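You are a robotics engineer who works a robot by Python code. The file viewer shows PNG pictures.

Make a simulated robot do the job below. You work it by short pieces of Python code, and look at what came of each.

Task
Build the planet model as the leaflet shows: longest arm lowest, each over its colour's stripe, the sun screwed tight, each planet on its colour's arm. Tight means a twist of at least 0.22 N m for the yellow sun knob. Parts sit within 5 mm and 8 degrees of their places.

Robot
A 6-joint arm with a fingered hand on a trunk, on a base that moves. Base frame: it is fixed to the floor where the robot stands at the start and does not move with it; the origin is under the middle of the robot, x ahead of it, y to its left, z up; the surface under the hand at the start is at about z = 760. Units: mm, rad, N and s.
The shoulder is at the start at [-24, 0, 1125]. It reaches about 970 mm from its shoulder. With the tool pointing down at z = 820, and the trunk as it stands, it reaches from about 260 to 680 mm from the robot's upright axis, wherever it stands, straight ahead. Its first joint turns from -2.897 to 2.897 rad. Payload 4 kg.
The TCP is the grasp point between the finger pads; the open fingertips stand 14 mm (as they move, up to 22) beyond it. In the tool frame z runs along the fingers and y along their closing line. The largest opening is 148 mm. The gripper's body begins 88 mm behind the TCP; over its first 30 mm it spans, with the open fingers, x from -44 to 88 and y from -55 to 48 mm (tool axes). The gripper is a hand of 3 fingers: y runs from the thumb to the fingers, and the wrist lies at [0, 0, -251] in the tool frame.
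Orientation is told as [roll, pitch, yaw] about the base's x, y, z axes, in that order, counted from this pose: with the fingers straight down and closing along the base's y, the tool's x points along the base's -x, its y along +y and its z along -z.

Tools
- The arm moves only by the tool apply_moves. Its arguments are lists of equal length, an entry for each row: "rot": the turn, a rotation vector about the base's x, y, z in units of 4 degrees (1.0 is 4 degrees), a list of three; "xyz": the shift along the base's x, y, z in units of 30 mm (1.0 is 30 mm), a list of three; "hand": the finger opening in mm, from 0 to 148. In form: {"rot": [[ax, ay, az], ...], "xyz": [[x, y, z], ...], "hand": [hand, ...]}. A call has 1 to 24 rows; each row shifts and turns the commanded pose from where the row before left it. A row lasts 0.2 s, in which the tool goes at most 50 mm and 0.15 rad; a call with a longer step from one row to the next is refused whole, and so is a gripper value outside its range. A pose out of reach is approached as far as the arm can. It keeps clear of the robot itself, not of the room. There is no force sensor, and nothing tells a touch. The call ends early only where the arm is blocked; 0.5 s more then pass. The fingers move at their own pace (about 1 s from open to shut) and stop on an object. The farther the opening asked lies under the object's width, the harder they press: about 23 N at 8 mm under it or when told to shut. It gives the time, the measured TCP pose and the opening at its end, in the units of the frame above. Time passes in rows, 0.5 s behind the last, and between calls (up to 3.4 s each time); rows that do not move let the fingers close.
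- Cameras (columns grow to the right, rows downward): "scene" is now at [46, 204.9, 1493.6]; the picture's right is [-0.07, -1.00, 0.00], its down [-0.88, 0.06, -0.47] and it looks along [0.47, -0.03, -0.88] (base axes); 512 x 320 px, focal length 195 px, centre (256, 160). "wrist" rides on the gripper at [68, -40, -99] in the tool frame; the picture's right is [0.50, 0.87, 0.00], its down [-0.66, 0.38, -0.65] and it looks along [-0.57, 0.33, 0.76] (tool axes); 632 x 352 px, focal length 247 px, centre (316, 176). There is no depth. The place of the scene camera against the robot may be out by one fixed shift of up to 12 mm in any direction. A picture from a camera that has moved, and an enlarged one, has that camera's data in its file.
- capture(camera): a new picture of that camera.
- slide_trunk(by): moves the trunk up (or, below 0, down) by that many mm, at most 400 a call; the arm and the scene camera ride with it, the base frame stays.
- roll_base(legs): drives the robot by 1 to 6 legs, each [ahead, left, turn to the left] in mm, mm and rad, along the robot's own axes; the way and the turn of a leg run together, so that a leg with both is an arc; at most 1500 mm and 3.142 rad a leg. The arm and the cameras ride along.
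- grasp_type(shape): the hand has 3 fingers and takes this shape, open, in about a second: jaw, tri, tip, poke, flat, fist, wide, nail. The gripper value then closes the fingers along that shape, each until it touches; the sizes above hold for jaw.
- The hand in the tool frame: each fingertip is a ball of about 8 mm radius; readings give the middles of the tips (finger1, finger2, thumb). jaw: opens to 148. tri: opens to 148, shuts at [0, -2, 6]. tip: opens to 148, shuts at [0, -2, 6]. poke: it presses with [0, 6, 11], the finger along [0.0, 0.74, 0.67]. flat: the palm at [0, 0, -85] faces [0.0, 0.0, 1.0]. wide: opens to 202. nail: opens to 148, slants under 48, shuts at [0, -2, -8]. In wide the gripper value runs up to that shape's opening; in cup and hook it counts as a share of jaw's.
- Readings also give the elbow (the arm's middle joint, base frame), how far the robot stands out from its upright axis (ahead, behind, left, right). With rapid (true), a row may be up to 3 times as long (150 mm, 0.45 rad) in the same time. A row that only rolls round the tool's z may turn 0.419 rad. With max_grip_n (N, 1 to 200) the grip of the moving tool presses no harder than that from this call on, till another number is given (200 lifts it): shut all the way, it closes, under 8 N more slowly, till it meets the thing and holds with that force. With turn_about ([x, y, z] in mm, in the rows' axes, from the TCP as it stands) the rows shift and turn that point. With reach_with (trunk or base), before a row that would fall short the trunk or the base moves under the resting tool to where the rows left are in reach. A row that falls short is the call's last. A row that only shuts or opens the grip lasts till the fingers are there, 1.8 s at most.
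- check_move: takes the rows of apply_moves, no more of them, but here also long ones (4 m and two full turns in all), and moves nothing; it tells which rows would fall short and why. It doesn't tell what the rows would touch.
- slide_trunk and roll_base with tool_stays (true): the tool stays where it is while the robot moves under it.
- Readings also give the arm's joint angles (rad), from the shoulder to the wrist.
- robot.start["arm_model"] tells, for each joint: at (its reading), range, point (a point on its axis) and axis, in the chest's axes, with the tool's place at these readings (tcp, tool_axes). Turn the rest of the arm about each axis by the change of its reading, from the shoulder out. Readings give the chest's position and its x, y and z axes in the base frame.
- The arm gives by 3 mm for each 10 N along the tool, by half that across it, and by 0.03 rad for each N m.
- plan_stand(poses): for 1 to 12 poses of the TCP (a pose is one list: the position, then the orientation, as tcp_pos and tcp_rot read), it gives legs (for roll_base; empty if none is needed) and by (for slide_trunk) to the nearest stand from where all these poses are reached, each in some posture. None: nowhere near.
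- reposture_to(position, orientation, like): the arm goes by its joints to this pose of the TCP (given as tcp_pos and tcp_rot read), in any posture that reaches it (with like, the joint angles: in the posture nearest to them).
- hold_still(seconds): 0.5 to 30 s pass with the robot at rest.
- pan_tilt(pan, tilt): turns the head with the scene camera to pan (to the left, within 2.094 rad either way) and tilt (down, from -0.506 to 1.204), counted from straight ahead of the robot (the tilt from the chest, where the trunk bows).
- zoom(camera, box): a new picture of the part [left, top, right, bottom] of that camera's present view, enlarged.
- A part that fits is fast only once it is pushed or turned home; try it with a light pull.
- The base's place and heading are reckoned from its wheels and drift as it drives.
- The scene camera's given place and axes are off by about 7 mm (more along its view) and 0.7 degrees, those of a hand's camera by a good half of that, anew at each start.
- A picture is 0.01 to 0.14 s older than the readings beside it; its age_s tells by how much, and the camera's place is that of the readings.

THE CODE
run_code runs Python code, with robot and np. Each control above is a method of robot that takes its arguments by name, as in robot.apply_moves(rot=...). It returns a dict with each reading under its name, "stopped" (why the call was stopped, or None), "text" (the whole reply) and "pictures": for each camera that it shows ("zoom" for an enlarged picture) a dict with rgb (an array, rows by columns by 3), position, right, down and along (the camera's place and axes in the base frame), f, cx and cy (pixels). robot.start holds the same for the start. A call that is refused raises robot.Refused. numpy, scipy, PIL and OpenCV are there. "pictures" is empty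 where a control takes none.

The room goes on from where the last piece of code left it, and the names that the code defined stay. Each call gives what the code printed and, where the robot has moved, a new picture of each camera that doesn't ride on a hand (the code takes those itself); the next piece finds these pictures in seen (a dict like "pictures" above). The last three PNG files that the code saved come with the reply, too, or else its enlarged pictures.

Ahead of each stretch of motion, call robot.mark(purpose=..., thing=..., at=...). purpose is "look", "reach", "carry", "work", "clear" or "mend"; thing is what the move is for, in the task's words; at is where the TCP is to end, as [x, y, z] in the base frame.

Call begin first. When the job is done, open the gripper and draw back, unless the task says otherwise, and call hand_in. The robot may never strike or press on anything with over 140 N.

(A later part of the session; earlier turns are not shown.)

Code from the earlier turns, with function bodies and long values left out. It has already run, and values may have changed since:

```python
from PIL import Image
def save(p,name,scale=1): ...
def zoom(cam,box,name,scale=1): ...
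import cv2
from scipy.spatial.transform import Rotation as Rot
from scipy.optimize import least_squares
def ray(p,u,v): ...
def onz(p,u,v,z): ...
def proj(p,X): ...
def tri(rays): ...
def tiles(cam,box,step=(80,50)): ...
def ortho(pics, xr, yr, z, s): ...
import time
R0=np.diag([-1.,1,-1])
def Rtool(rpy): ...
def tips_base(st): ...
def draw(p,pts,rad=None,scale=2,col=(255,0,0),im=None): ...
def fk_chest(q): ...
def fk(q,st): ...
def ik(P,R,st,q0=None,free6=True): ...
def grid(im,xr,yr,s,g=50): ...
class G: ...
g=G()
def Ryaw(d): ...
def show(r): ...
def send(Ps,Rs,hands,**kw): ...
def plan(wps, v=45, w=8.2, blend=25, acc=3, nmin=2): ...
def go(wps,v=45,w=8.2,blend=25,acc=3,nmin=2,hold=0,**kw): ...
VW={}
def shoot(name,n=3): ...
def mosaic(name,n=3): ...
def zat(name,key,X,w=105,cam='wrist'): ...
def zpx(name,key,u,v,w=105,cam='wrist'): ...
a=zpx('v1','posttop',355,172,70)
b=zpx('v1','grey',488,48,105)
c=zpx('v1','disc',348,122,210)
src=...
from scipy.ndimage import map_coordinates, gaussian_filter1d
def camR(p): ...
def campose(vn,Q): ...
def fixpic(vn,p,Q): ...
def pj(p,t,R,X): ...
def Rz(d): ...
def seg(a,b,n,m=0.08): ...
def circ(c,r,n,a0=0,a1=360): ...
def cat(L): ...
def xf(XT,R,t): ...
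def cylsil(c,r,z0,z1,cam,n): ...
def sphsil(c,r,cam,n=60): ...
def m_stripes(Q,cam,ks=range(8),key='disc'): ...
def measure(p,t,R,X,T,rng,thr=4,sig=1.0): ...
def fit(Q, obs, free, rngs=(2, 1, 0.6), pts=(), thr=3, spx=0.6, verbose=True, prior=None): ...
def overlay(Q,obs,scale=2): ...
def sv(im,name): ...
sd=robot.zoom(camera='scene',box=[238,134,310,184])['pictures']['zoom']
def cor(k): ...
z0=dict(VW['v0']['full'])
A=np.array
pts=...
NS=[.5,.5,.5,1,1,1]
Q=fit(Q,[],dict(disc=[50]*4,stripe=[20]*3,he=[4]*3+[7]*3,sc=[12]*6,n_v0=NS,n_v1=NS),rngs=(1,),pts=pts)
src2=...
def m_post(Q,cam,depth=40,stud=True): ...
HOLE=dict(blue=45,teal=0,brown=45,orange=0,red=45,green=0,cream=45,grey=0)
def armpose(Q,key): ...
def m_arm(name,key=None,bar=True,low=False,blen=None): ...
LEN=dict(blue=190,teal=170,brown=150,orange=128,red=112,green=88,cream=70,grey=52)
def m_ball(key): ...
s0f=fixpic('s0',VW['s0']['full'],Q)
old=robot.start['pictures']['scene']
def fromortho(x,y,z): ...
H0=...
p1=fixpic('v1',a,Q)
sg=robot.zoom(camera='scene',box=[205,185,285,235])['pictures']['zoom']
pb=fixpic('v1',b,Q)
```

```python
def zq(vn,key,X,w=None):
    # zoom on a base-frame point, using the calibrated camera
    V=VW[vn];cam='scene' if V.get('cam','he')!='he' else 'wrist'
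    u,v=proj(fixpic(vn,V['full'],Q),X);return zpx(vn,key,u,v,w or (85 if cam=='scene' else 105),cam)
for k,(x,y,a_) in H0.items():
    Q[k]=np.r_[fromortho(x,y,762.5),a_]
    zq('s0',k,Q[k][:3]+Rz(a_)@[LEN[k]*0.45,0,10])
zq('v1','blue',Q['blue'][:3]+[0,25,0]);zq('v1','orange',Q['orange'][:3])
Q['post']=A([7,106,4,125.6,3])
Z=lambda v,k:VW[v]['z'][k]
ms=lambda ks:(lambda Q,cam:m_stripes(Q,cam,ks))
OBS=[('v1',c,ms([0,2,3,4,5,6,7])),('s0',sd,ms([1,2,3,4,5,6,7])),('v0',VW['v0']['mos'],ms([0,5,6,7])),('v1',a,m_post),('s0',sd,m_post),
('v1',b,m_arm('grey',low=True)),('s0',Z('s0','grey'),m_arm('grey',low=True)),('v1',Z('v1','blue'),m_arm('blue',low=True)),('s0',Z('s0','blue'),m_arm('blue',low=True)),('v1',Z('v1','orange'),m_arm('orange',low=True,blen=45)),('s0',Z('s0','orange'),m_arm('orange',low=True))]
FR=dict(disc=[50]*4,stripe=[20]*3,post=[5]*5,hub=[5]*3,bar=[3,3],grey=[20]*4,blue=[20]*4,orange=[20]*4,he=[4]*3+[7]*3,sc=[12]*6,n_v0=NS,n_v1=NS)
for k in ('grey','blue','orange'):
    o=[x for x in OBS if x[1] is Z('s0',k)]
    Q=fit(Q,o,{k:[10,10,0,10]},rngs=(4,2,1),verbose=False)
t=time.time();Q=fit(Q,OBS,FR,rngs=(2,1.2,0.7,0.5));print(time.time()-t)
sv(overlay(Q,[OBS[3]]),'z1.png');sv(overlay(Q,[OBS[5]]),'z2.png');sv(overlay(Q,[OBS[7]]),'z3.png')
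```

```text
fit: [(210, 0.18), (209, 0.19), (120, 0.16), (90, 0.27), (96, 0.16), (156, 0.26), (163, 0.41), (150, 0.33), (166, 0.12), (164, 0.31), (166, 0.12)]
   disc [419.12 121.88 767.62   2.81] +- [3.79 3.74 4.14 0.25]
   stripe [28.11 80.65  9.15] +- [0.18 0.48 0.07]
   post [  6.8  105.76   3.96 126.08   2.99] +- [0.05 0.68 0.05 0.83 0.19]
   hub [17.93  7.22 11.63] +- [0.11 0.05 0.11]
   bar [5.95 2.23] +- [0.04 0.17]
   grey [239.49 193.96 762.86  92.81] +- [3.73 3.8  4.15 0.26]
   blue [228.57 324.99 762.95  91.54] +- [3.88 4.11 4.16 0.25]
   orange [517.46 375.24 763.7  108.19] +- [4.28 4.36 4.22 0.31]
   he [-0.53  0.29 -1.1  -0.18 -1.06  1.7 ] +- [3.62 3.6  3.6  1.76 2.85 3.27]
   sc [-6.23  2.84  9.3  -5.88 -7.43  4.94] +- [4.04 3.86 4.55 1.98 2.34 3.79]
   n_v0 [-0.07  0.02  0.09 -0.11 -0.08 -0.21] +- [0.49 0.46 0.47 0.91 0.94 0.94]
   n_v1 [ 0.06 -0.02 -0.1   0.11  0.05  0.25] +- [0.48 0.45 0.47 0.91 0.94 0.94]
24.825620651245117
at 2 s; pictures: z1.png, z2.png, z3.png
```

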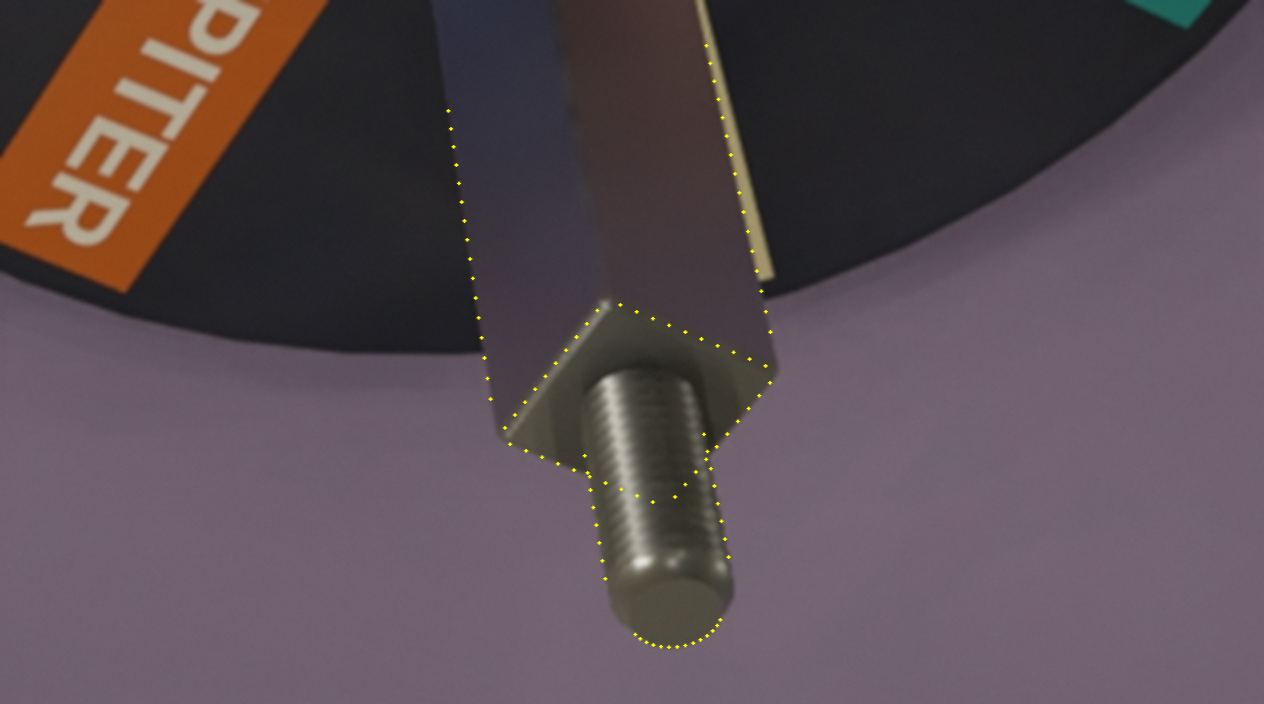

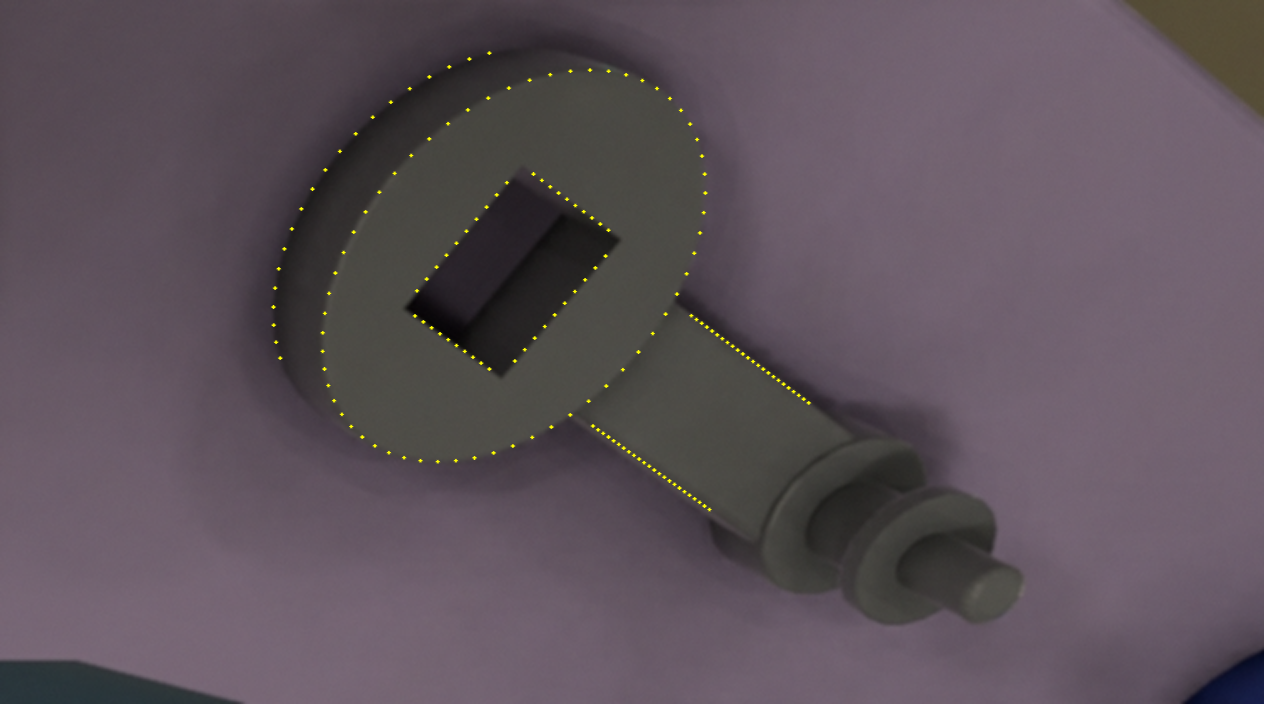

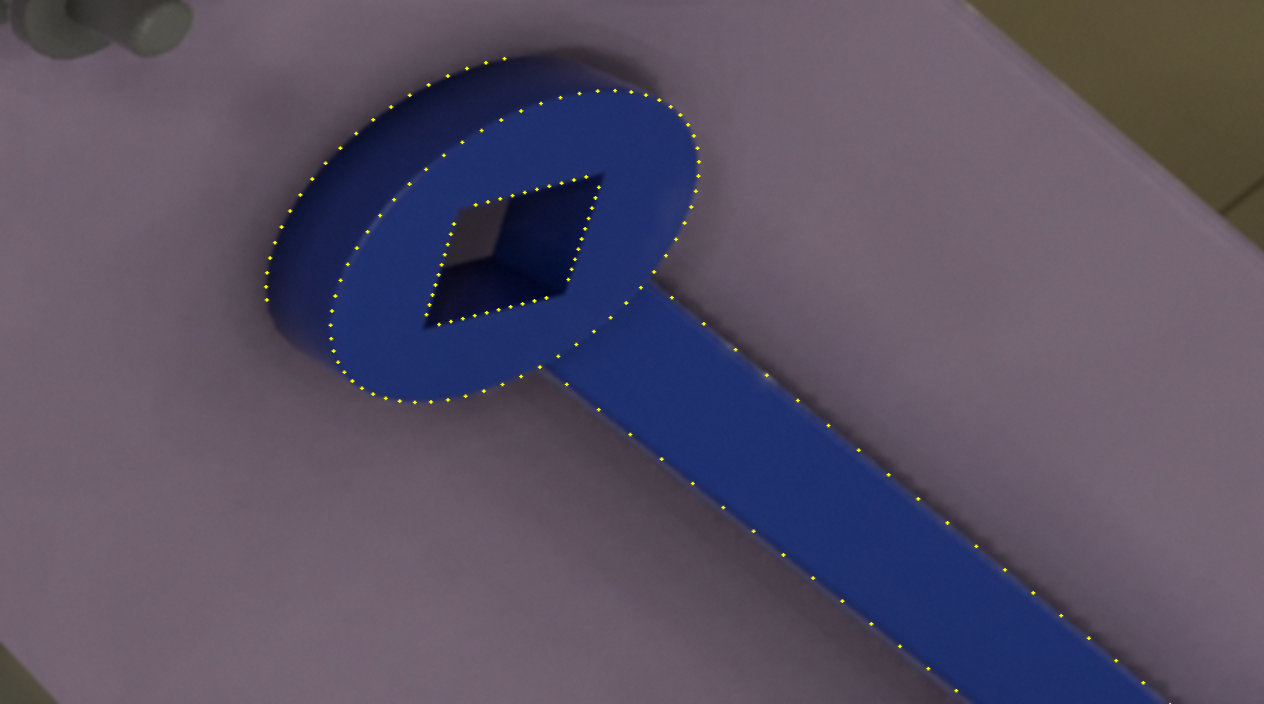

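```python
def sshot(name):
    VW[name]=dict(full=robot.capture(camera='scene')['pictures']['scene'],cam='sc',z={},st={a:b for a,b in g.st.items() if a!='pictures'},P=g.P.copy(),R=g.R.copy())
sshot('s1')
T=tips_base(g.st)
ims=[]
for i in range(3):
    p=zq('s1','t%d'%i,T[i]+[0,0,10],40); ims.append(draw(fixpic('s1',p,Q),T,8,scale=1.2))
sv(np.hstack(ims),'z1.png')
ims=[]
for i in range(3):
    p=zq('v1','t%d'%i,T[i],150 if i!=1 else 90); ims.append(draw(fixpic('v1',p,Q),T,8,scale=1))
sv(np.hstack(ims),'z2.png')
```

```text
at 2 s; pictures: z1.png, z2.png
```

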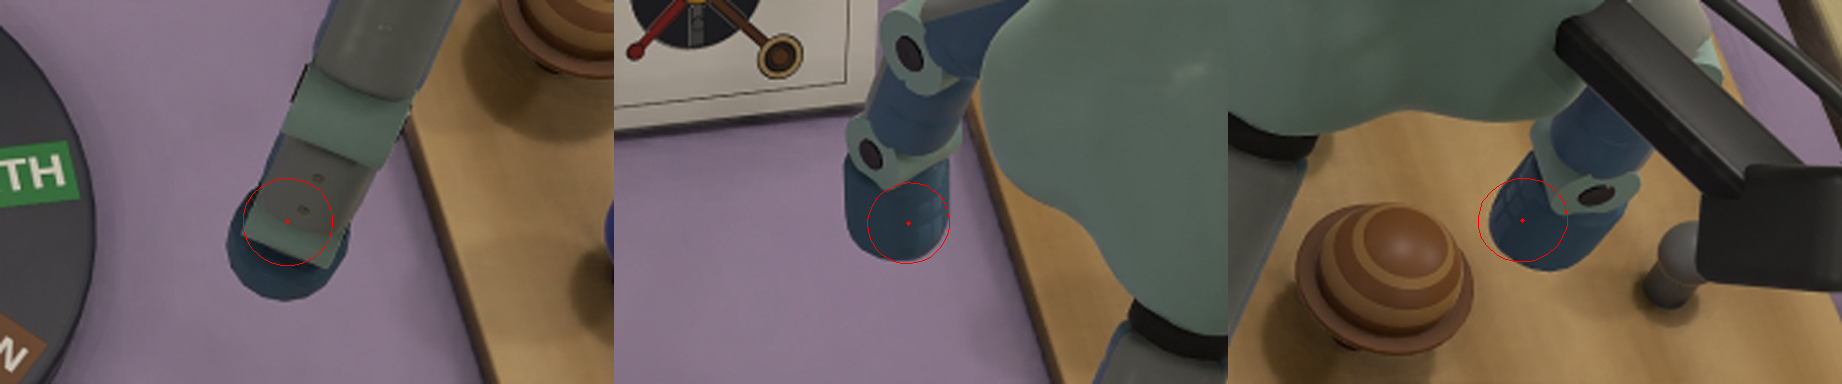

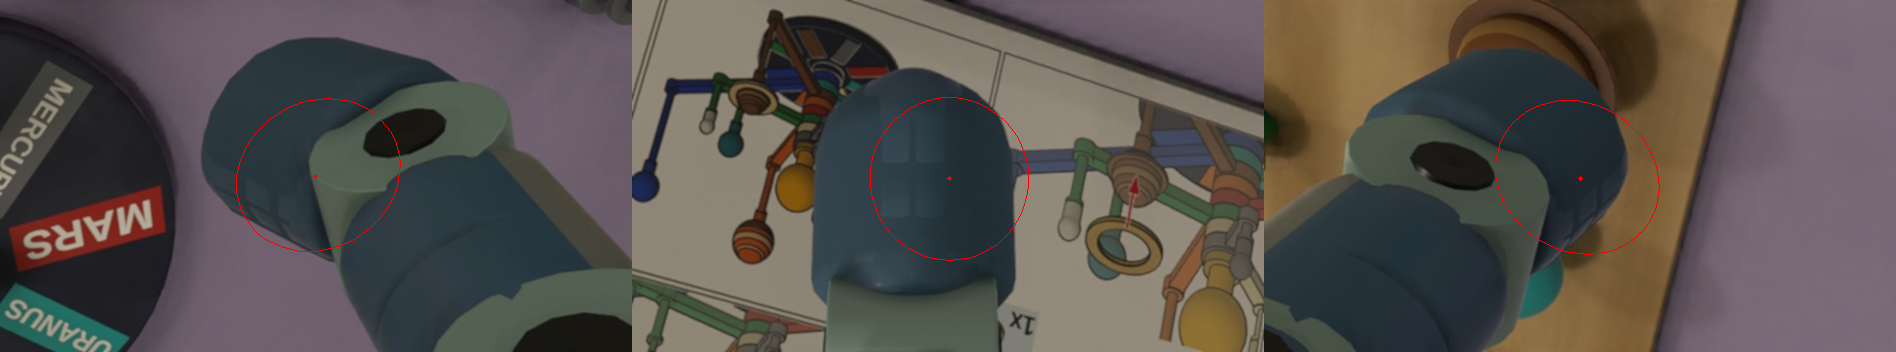

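```python
robot.mark(purpose='reach',thing='blue arm',at=[228,324,766])
r=go([[232,315,850,1.5,62],[228,324,805,1.5,56]],blend=40)
shoot('v2'); save(mosaic('v2'),'w.png')
```

```text
t 4.4 tcp [226.3, 324.8, 803.7] [-0.005, 0.005, 0.027] err [-1.7  0.8 -1.3] w 52.6 stop None
   tips [[27.3, 14.6, 4.0], [-27.7, 15.1, 4.0], [0.6, -32.3, 3.4]] q [-0.899, 0.656, 0.0, 2.124, -0.354, 0.304, -0.363] chest [-54.8, -1.2, 1129.7] xy [-0.6, 4.3, 0.002]
at 4 s; pictures: scene, w.png
```

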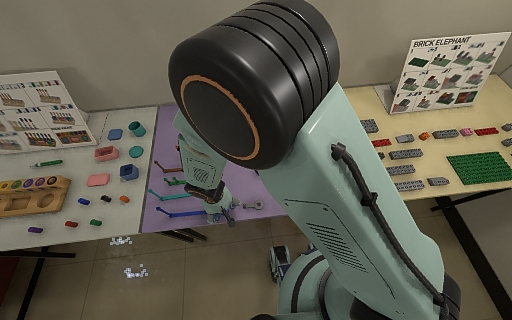

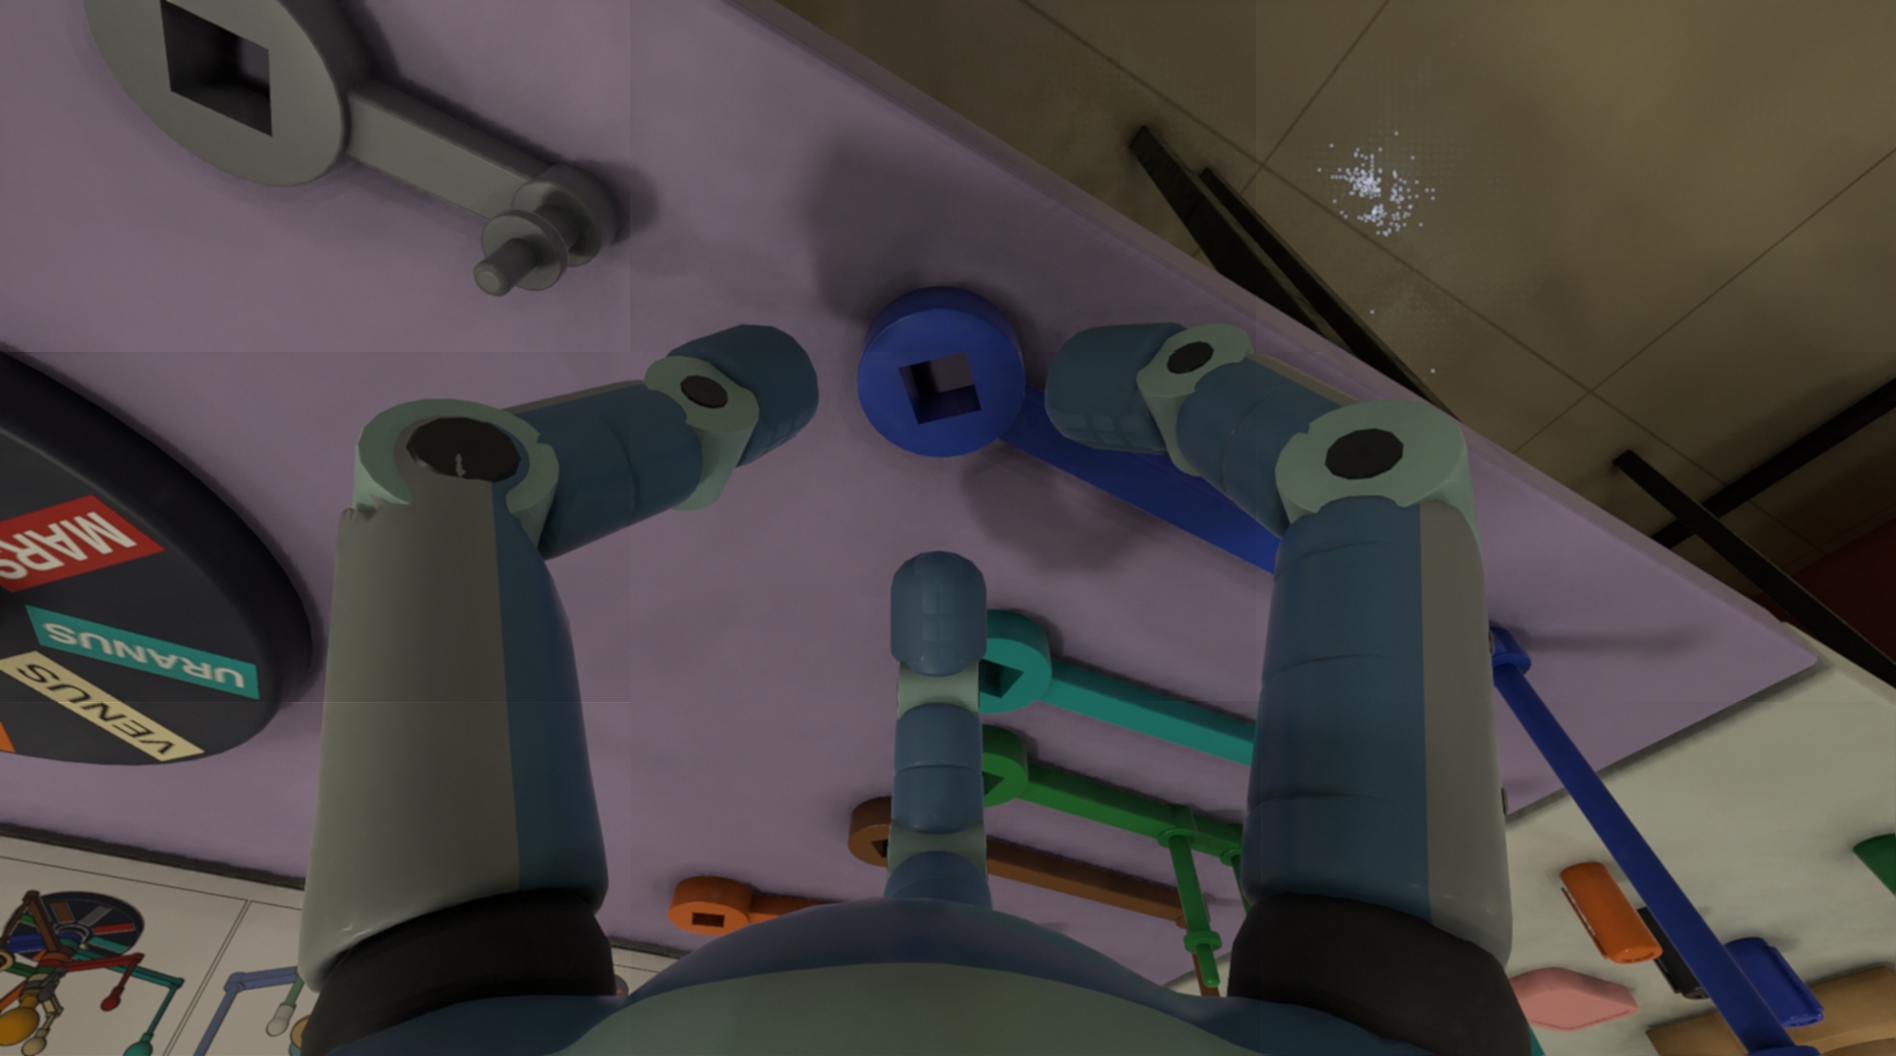

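```python
zq('v2','blue',Q['blue'][:3],105);zq('v2','grey',Q['grey'][:3]+[0,10,0],160);zq('v2','orange',Q['orange'][:3],105)
zpx('v2','disc',55,215,160)
OBS+=[('v2',Z('v2','blue'),m_arm('blue',low=True,blen=45)),('v2',Z('v2','grey'),m_arm('grey')),('v2',Z('v2','disc'),ms([1,2,3])),('v2',Z('v2','orange'),m_arm('orange',low=True,blen=60))]
Q=fit(Q,OBS[-4:],dict(n_v2=[3,3,3,5,5,5]),rngs=(3,2,1))
FR['n_v2']=NS
Q=fit(Q,OBS,FR,rngs=(0.8,0.5))
sv(overlay(Q,[OBS[-4]]),'z1.png')
T=tips_base(g.st)
ims=[]
for i in range(3):
    p=zq('v2','t%d'%i,T[i],105); ims.append(draw(fixpic('v2',p,Q),T,8,scale=1))
sv(np.hstack(ims),'z2.png')
```

```text
fit: [(133, 0.75), (128, 1.68), (71, 0.25), (124, 0.39)]
   n_v2 [ 3.24 -0.94  1.92 -2.69  1.98  0.57] +- [0.05 0.04 0.05 0.15 0.27 0.16]
fit: [(210, 0.17), (209, 0.21), (120, 0.17), (90, 0.29), (94, 0.22), (154, 0.47), (164, 0.33), (150, 0.42), (166, 0.11), (164, 0.26), (166, 0.1), (129, 0.66), (125, 0.51), (76, 0.18), (119, 0.38)]
   disc [417.63 120.77 770.77   2.8 ] +- [3.66 3.66 3.63 0.11]
   stripe [27.85 79.93  9.08] +- [0.08 0.14 0.03]
   post [  6.74 104.88   3.93 125.     2.98] +- [0.02 0.25 0.05 0.37 0.18]
   hub [17.75  7.19 11.58] +- [0.03 0.02 0.06]
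   bar [5.83 2.23] +- [0.02 0.07]
   grey [239.69 192.18 766.16  92.79] +- [3.62 3.62 3.62 0.12]
   blue [228.89 322.16 765.97  91.54] +- [3.64 3.64 3.63 0.11]
   orange [515.16 371.81 766.44 108.15] +- [3.74 3.74 3.65 0.17]
   he [ 0.18  0.55 -0.99  0.14 -0.54  1.8 ] +- [3.59 3.59 3.6  1.14 1.32 1.47]
   sc [-4.84  1.58 13.31 -7.26 -6.91  4.83] +- [3.66 3.74 3.67 1.46 1.31 1.54]
   n_v0 [ 0.19 -0.03  0.07  0.05  0.36 -0.14] +- [0.44 0.44 0.46 0.88 0.88 0.93]
   n_v1 [-0.29  0.14 -0.14  0.99 -0.81  0.11] +- [0.38 0.36 0.4  0.7  0.73 0.7 ]
   n_v2 [ 0.1  -0.1   0.06 -1.04  0.44  0.07] +- [0.46 0.44 0.44 0.72 0.78 0.71]
at 4 s; pictures: z1.png, z2.png
```

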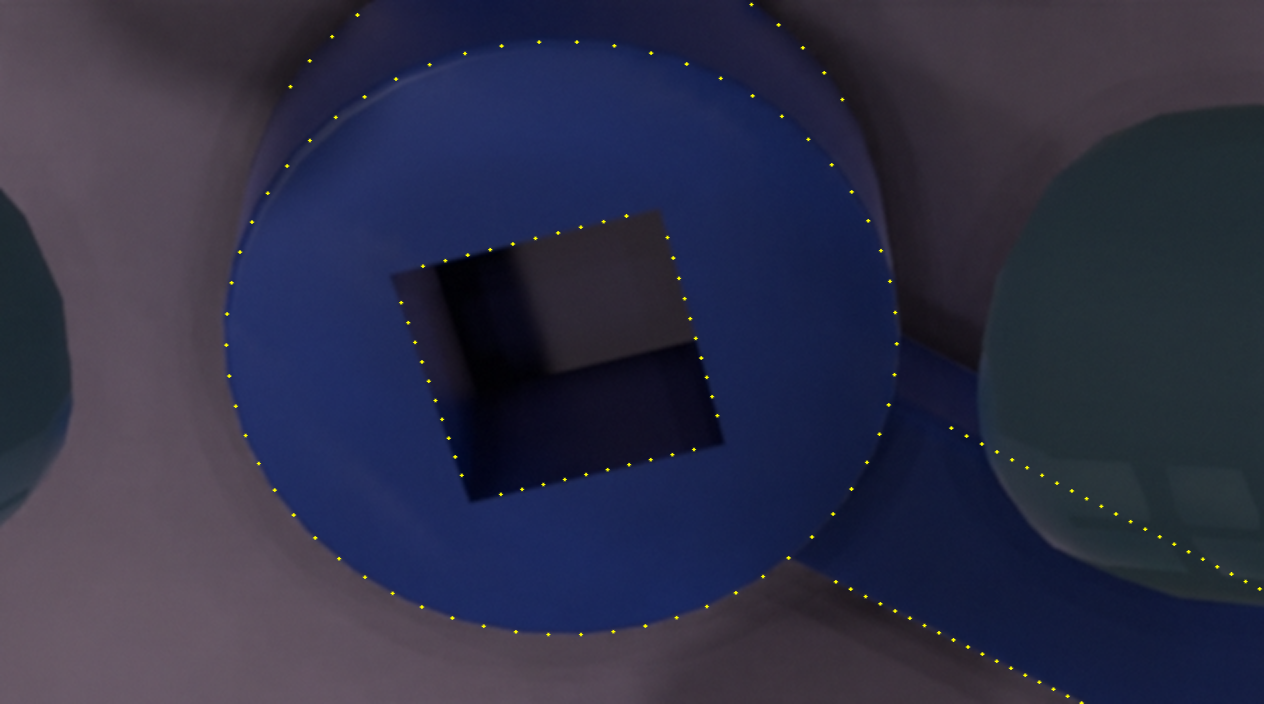

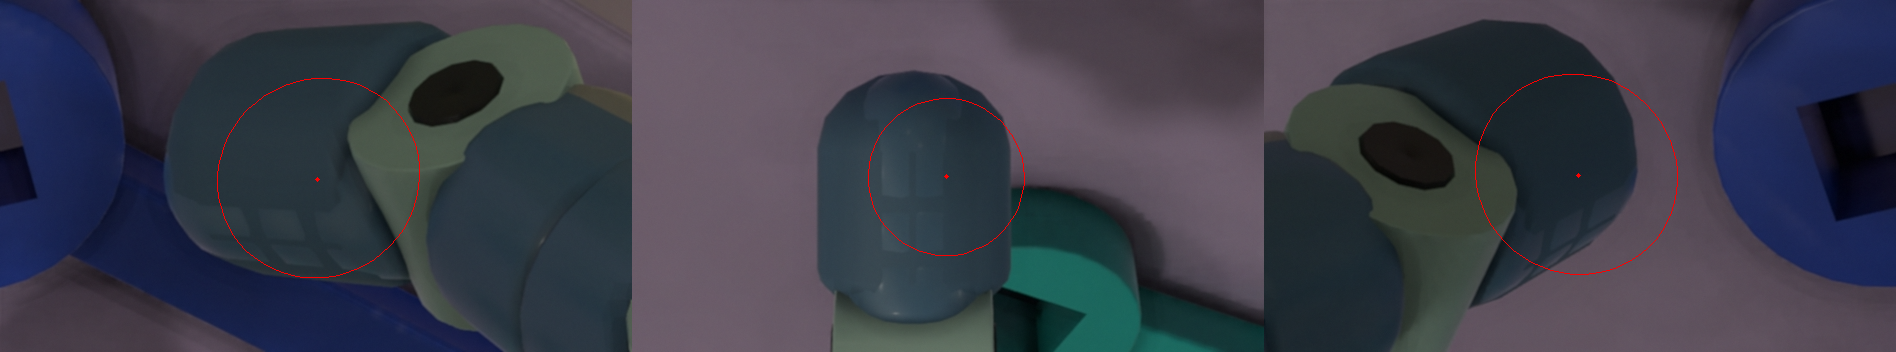

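```python
al=np.radians(-30);er=A([np.cos(al),np.sin(al),0]);tau=np.arctan2(0.6536,0.7568)
MR=np.array([[-np.sin(al),np.cos(al),0],-er*np.cos(tau)-A([0,0,np.sin(tau)]),-er*np.sin(tau)+A([0,0,np.cos(tau)])]).T
print(MR.T)
for k in ('v0','v1','v2'):
    V=VW[k];R=Rtool(V['st']['tcp_rot']);print(R.T@(V['full']['position']-V['st']['tcp_pos']),Rot.from_matrix((R@MR).T@camR(V['full'])).as_rotvec()*1000)
Mt=A([68.4,-39.5,-99.2])
def toolpose(vn,Q):
    # true tool pose that goes with a wrist view
    t,R=campose(vn,Q);c=Q['he'];Rg=R@Rot.from_rotvec(c[3:]/1000).as_matrix().T;tg=t-Rg@c[:3]
    Rt=Rg@MR.T;return tg-Rt@Mt,Rt
def m_tip(vn,i,lim=-0.1):
    def fn(Q,cam):
        P,R=toolpose(vn,Q);a_,b_=Q['tipab'];r,zt,sl=Q['tp_'+vn];an=np.radians([30,150,-90][i]);e=A([np.cos(an),np.sin(an),0]);sl=np.radians(sl)
        ax=-e*np.sin(sl)+A([0,0,np.cos(sl)]);u=np.cross([0,0,1],e);w=np.cross(ax,u)
        M=R@np.stack([u*a_,w*a_,ax*b_],1);c=P+R@(e*r+A([0,0,zt]));cl=np.linalg.solve(M,cam-c)
        D=np.linalg.norm(cl);d=cl/D;e1=A([0,0,1.])-d*d[2];e1/=np.linalg.norm(e1);e2=np.cross(d,e1);th=np.radians(np.linspace(-85,85,30));rr=np.sqrt(1-1/D/D)
        X=d/D+rr*(np.outer(np.cos(th),e1)+np.outer(np.sin(th),e2));T=np.outer(-np.sin(th),e1)+np.outer(np.cos(th),e2)
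        return X@M.T+c,T@M.T
    return fn
Q['tipab']=A([9.9,8.4]);Q['tp_v1']=A([62.9,6.9,15]);Q['tp_v2']=A([31.6,3.8,35])
Q2=dict(Q);Q2['he']=Q['he']+A([3.5,2,0,0,0,0])
TO=[('v2',Z('v2','t%d'%i),m_tip('v2',i)) for i in range(3)]+[('v1',Z('v1','t%d'%i),m_tip('v1',i)) for i in range(3)]
Q2=fit(Q2,TO,dict(he=[5,5,5,0,0,0],tipab=[1,1],tp_v1=[.3,.3,10],tp_v2=[.3,.3,10]),rngs=(2,1.5,1),spx=2,thr=1.5)
sv(np.vstack([np.hstack([overlay(Q2,[o],1) for o in TO[:3]]),np.hstack([overlay(Q2,[o],1) for o in TO[3:]])]),'z1.png')
```

```text
[[ 0.5   0.87  0.  ]
 [-0.66  0.38 -0.65]
 [-0.57  0.33  0.76]]
[ 68.96 -40.17 -99.67] [0.91 0.27 1.02]
[ 69.56 -41.17 -98.69] [-1.58  1.86 -0.58]
[ 67.93 -41.39 -99.96] [-0.24 -3.11  0.54]
fit: [(30, 1.81), (30, 3.72), (30, 1.42), (30, 1.98), (30, 1.83), (30, 1.96)]
   he [ 2.62  2.61  1.08  0.14 -0.54  1.8 ] +- [0.05 0.28 0.83]
   tipab [9.74 8.75] +- [0.11 0.37]
   tp_v1 [62.89  6.36 29.21] +- [0.27 0.23 2.15]
   tp_v2 [31.66  4.34 41.53] +- [0.19 0.23 3.41]
at 4 s; pictures: z1.png
```

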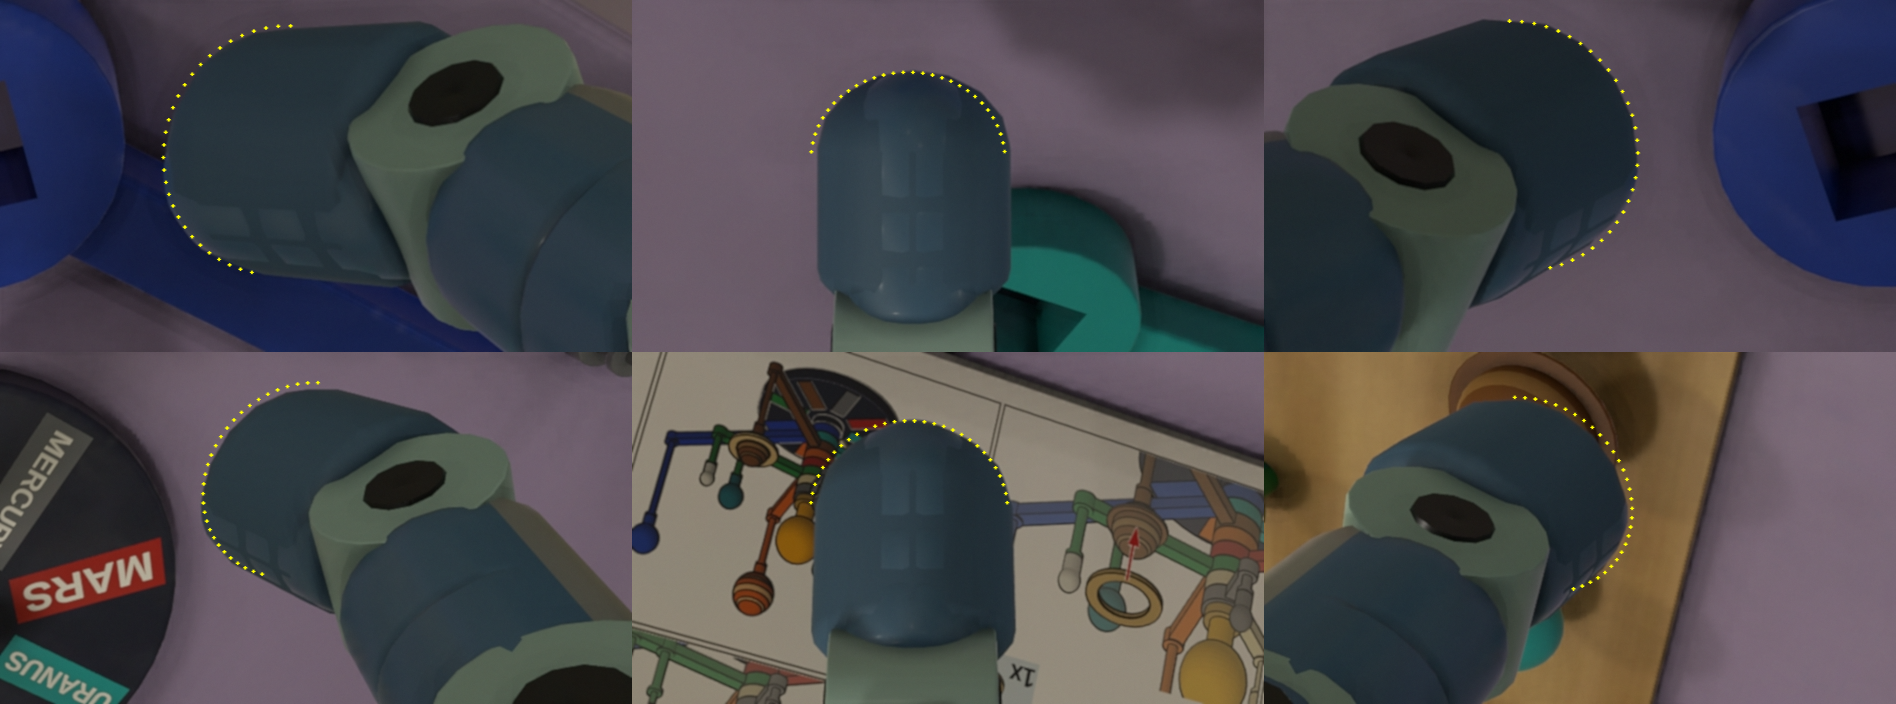

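```python
Q['he']=Q2['he'].copy();Q['tipab']=Q2['tipab']
dd=camR(VW['v1']['full'])@(Q2['he'][:3]-A([0.18,0.55,-0.99]));print(dd)
for k in ['disc']+list(H0): Q[k][:3]+=dd
Q['sc'][:3]+=camR(VW['s0']['full']).T@dd
FR['he']=[0,0,0,7,7,7]
Q=fit(Q,OBS,FR,rngs=(0.6,),verbose=False)
def tp(vn,pr=True):
    P,R=toolpose(vn,Q);e=Rot.from_matrix(R@R0.T).as_euler('xyz');V=VW[vn]
    if pr: print(vn,'tool',P,'rpy deg',np.degrees(e),'- cmd',P-V['P'],'rot err mrad',Rot.from_matrix(R@V['R'].T).as_rotvec()*1000)
    return P,R
for v in ('v0','v1','v2'): tp(v)
print(Q['blue'],Q['disc'])
P,R=tp('v2',False);e=P-g.P
tgt=Q['blue'][:3]+[0,0,2.2]-e;print(tgt)
r=go([[*tgt,1.5,56]],v=14,acc=2)
shoot('v3',0);zq('v3','blue',Q['blue'][:3],160);zq('v3','grey',Q['grey'][:3]+[0,10,0],160);zpx('v3','disc',55,240,160)
o3=[('v3',Z('v3','blue'),m_arm('blue',low=True,bar=False)),('v3',Z('v3','grey'),m_arm('grey')),('v3',Z('v3','disc'),ms([1,2,3]))]
Q=fit(Q,o3,dict(n_v3=[1,1,1,2,2,2]),rngs=(2,1,.5));tp('v3')
sv(overlay(Q,o3[:1]),'z1.png');save(VW['v3']['full'],'z2.png',2)
```

```text
[ 1.3   3.57 -0.21]
v0 tool [ 389.94 -133.56 1063.83] rpy deg [ 0.03  0.02 -0.07] - cmd [-0.76 -0.46  0.33] rot err mrad [ 0.44  0.35 -1.27]
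v1 tool [ 343.96   24.24 1000.44] rpy deg [-0.07 -0.07  0.  ] - cmd [-1.04 -0.76  0.44] rot err mrad [-1.28 -1.24  0.05]
v2 tool [227.03 322.75 804.45] rpy deg [-0.33  0.17  1.42] - cmd [-0.97 -1.25 -0.55] rot err mrad [-5.87  2.9  -1.36]
[230.11 325.75 765.74  91.55] [418.9  124.38 770.53   2.81]
[231.07 327.   768.48]
t 5.7 tcp [230.6, 327.6, 774.1] [-0.003, 0.003, 0.025] err [-0.47  0.6   5.62] w 57.3 stop None
   tips [[30.5, 17.9, 5.4], [-30.0, 17.6, 4.5], [0.1, -36.0, 6.1]] q [-0.888, 0.74, 0.0, 2.087, -0.421, 0.257, -0.304] chest [-54.9, -1.4, 1130.0] xy [-0.6, 4.3, 0.002]
fit: [(113, 0.48), (96, 0.71), (36, 0.15)]
   n_v3 [-0.4  -0.31 -1.2   0.82 -2.61  0.72] +- [0.1  0.08 0.1  0.69 0.72 0.25]
v3 tool [230.82 325.19 774.29] rpy deg [-0.26  0.04  1.35] - cmd [-0.25 -1.81  5.8 ] rot err mrad [-4.51  0.65 -2.64]
at 6 s; pictures: scene, z1.png, z2.png
```

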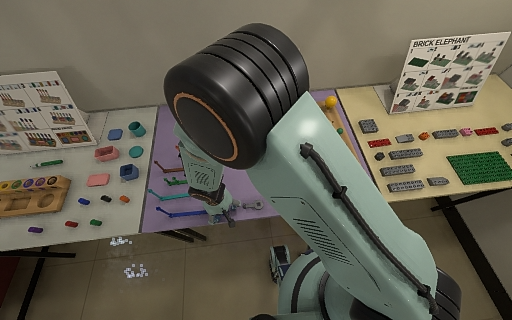

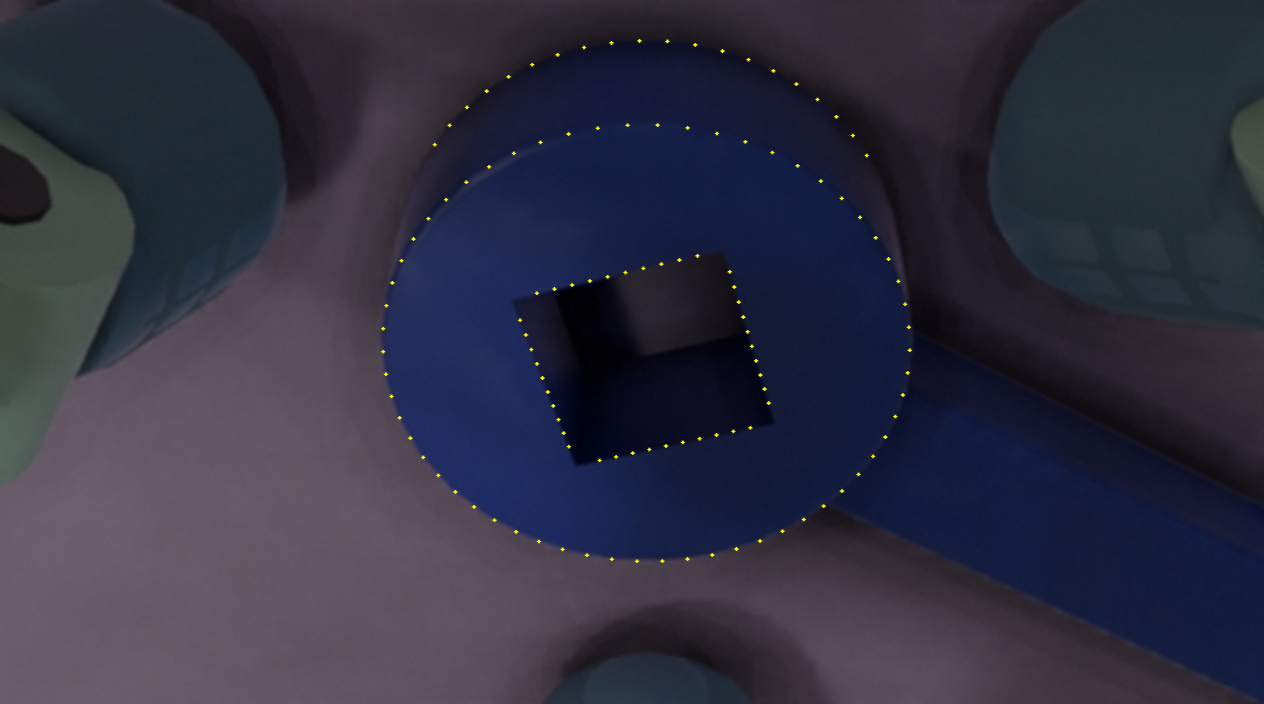

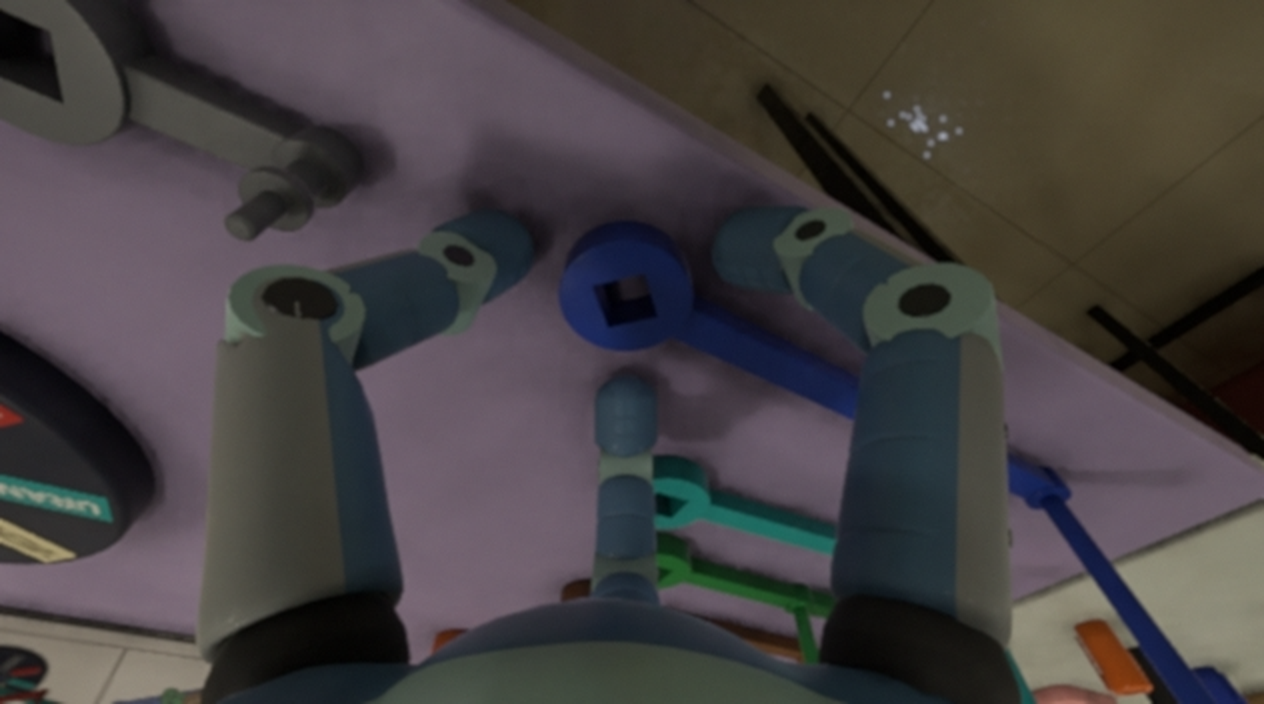

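```python
sshot('s3')
T=tips_base(g.st)
p=zq('s3','h',T.mean(0)+[0,0,20],60);sv(draw(fixpic('s3',p,Q),T,8,scale=2.5),'z1.png')
for i in range(3): zq('v3','t%d'%i,T[i],105)
Q['tp_v3']=A([35.4,5.3,38])
TO=[('v3',Z('v3','t%d'%i),m_tip('v3',i)) for i in range(3)]+[('v1',Z('v1','t%d'%i),m_tip('v1',i)) for i in range(3)]
Q2=fit(Q,TO,dict(he=[5,5,5,0,0,0],tipab=[1,1],tp_v1=[.3,.3,10],tp_v3=[.3,.3,10]),rngs=(2,1.5,1),spx=2,thr=1.5)
sv(np.vstack([np.hstack([overlay(Q2,[o],1) for o in TO[:3]]),np.hstack([overlay(Q2,[o],1) for o in TO[3:]])]),'z2.png')
print(robot.capture(camera='wrist')['pictures']['wrist']['position'],VW['v3']['full']['position'])
```

```text
fit: [(30, 2.29), (30, 1.38), (30, 1.52), (30, 1.08), (30, 1.26), (23, 4.52)]
   he [ 2.23  2.32  1.01  0.12 -0.43  1.65] +- [0.05 0.27 0.78]
   tipab [9.68 8.54] +- [0.09 0.39]
   tp_v1 [62.85  6.51 11.22] +- [0.27 0.23 3.32]
   tp_v3 [35.51  5.69 38.57] +- [0.21 0.23 5.61]
[164.1 285.4 873. ] [164.1 285.4 873. ]
at 6 s; pictures: z1.png, z2.png
```

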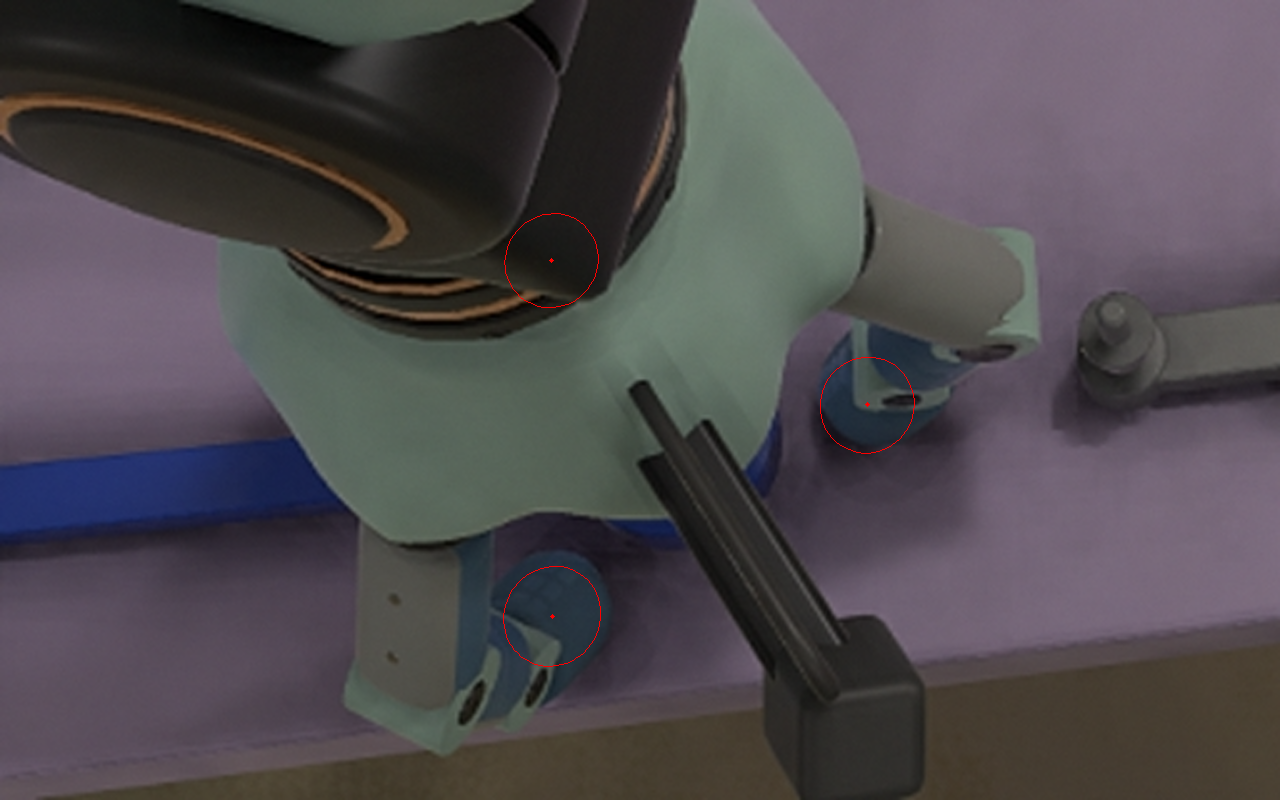

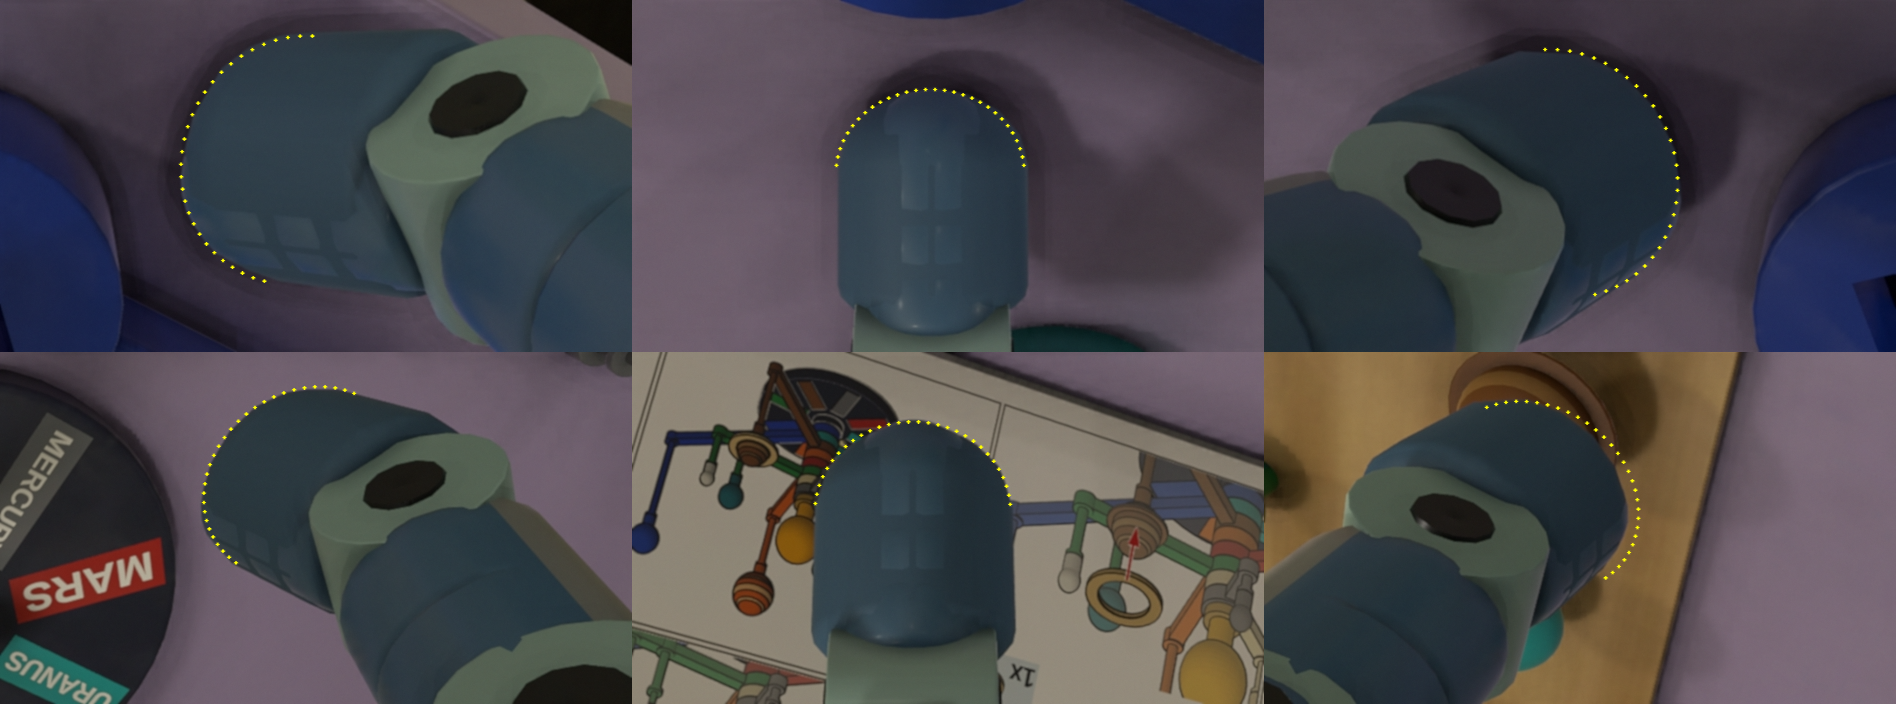

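```python
Q2['n_v3']=Q['n_v3']
P,R=toolpose('v3',Q2);t2,R2=campose('v3',Q2);t1,R1=campose('v3',Q)
r_,zt,_=Q2['tp_v3'];TT=[]
for an in np.radians([30,150,-90]):
    c_=P+R@A([r_*np.cos(an),r_*np.sin(an),zt]);d=R1@(R2.T@(c_-t2));X=t1+d*(754.15+9.0-t1[2])/d[2];TT.append(X)
TT=A(TT);print(TT,TT.mean(0),np.linalg.norm(TT-TT.mean(0),axis=1),Q['blue'])
print('tips mean by tool pose',toolpose('v3',Q)[0]+R@A([0,0,5.4]))
```

```text
[[201.52 345.5  763.15]
 [266.17 346.99 763.15]
 [235.34 290.24 763.15]] [234.34 327.57 763.15] [37.39 37.28 37.35] [230.11 325.75 765.74  91.55]
tips mean by tool pose [230.82 325.16 768.89]
at 6 s; pictures: none, as the robot has not moved
```

```python
r=go([[g.P[0]-2.5,g.P[1]-0.5,774.8,1.5,56]],v=14,acc=1,nmin=2)
shoot('v4',0);zq('v4','blue',Q['blue'][:3],160);zq('v4','grey',Q['grey'][:3]+[0,10,0],160);zpx('v4','disc',55,240,160)
o4=[('v4',Z('v4','blue'),m_arm('blue',low=True,bar=False)),('v4',Z('v4','grey'),m_arm('grey')),('v4',Z('v4','disc'),ms([1,2,3]))]
Q=fit(Q,o4,dict(n_v4=[1,1,1,2,2,2]),rngs=(2,1,.5));tp('v4')
sv(overlay(Q,o4[:1]),'z1.png')
```

```text
t 6.5 tcp [229.1, 327.5, 774.9] [0.002, 0.0, 0.024] err [0.53 1.   0.1 ] w 53.4 stop None
   tips [[30.1, 17.9, 6.5], [-31.0, 18.0, 5.8], [0.2, -36.6, 7.6]] q [-0.89, 0.733, 0.0, 2.1, -0.435, 0.244, -0.286] chest [-54.4, -0.9, 1129.7] xy [-0.6, 4.3, 0.002]
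fit: [(113, 0.5), (99, 0.81), (37, 0.14)]
   n_v4 [ 0.03 -0.04  0.11 -1.35 -2.54 -0.69] +- [0.11 0.08 0.1  0.68 0.73 0.25]
v4 tool [229.06 324.62 775.66] rpy deg [ 0.05 -0.11  1.34] - cmd [ 0.49 -1.88  0.86] rot err mrad [ 0.91 -1.89 -2.86]
at 6 s; pictures: scene, z1.png
```

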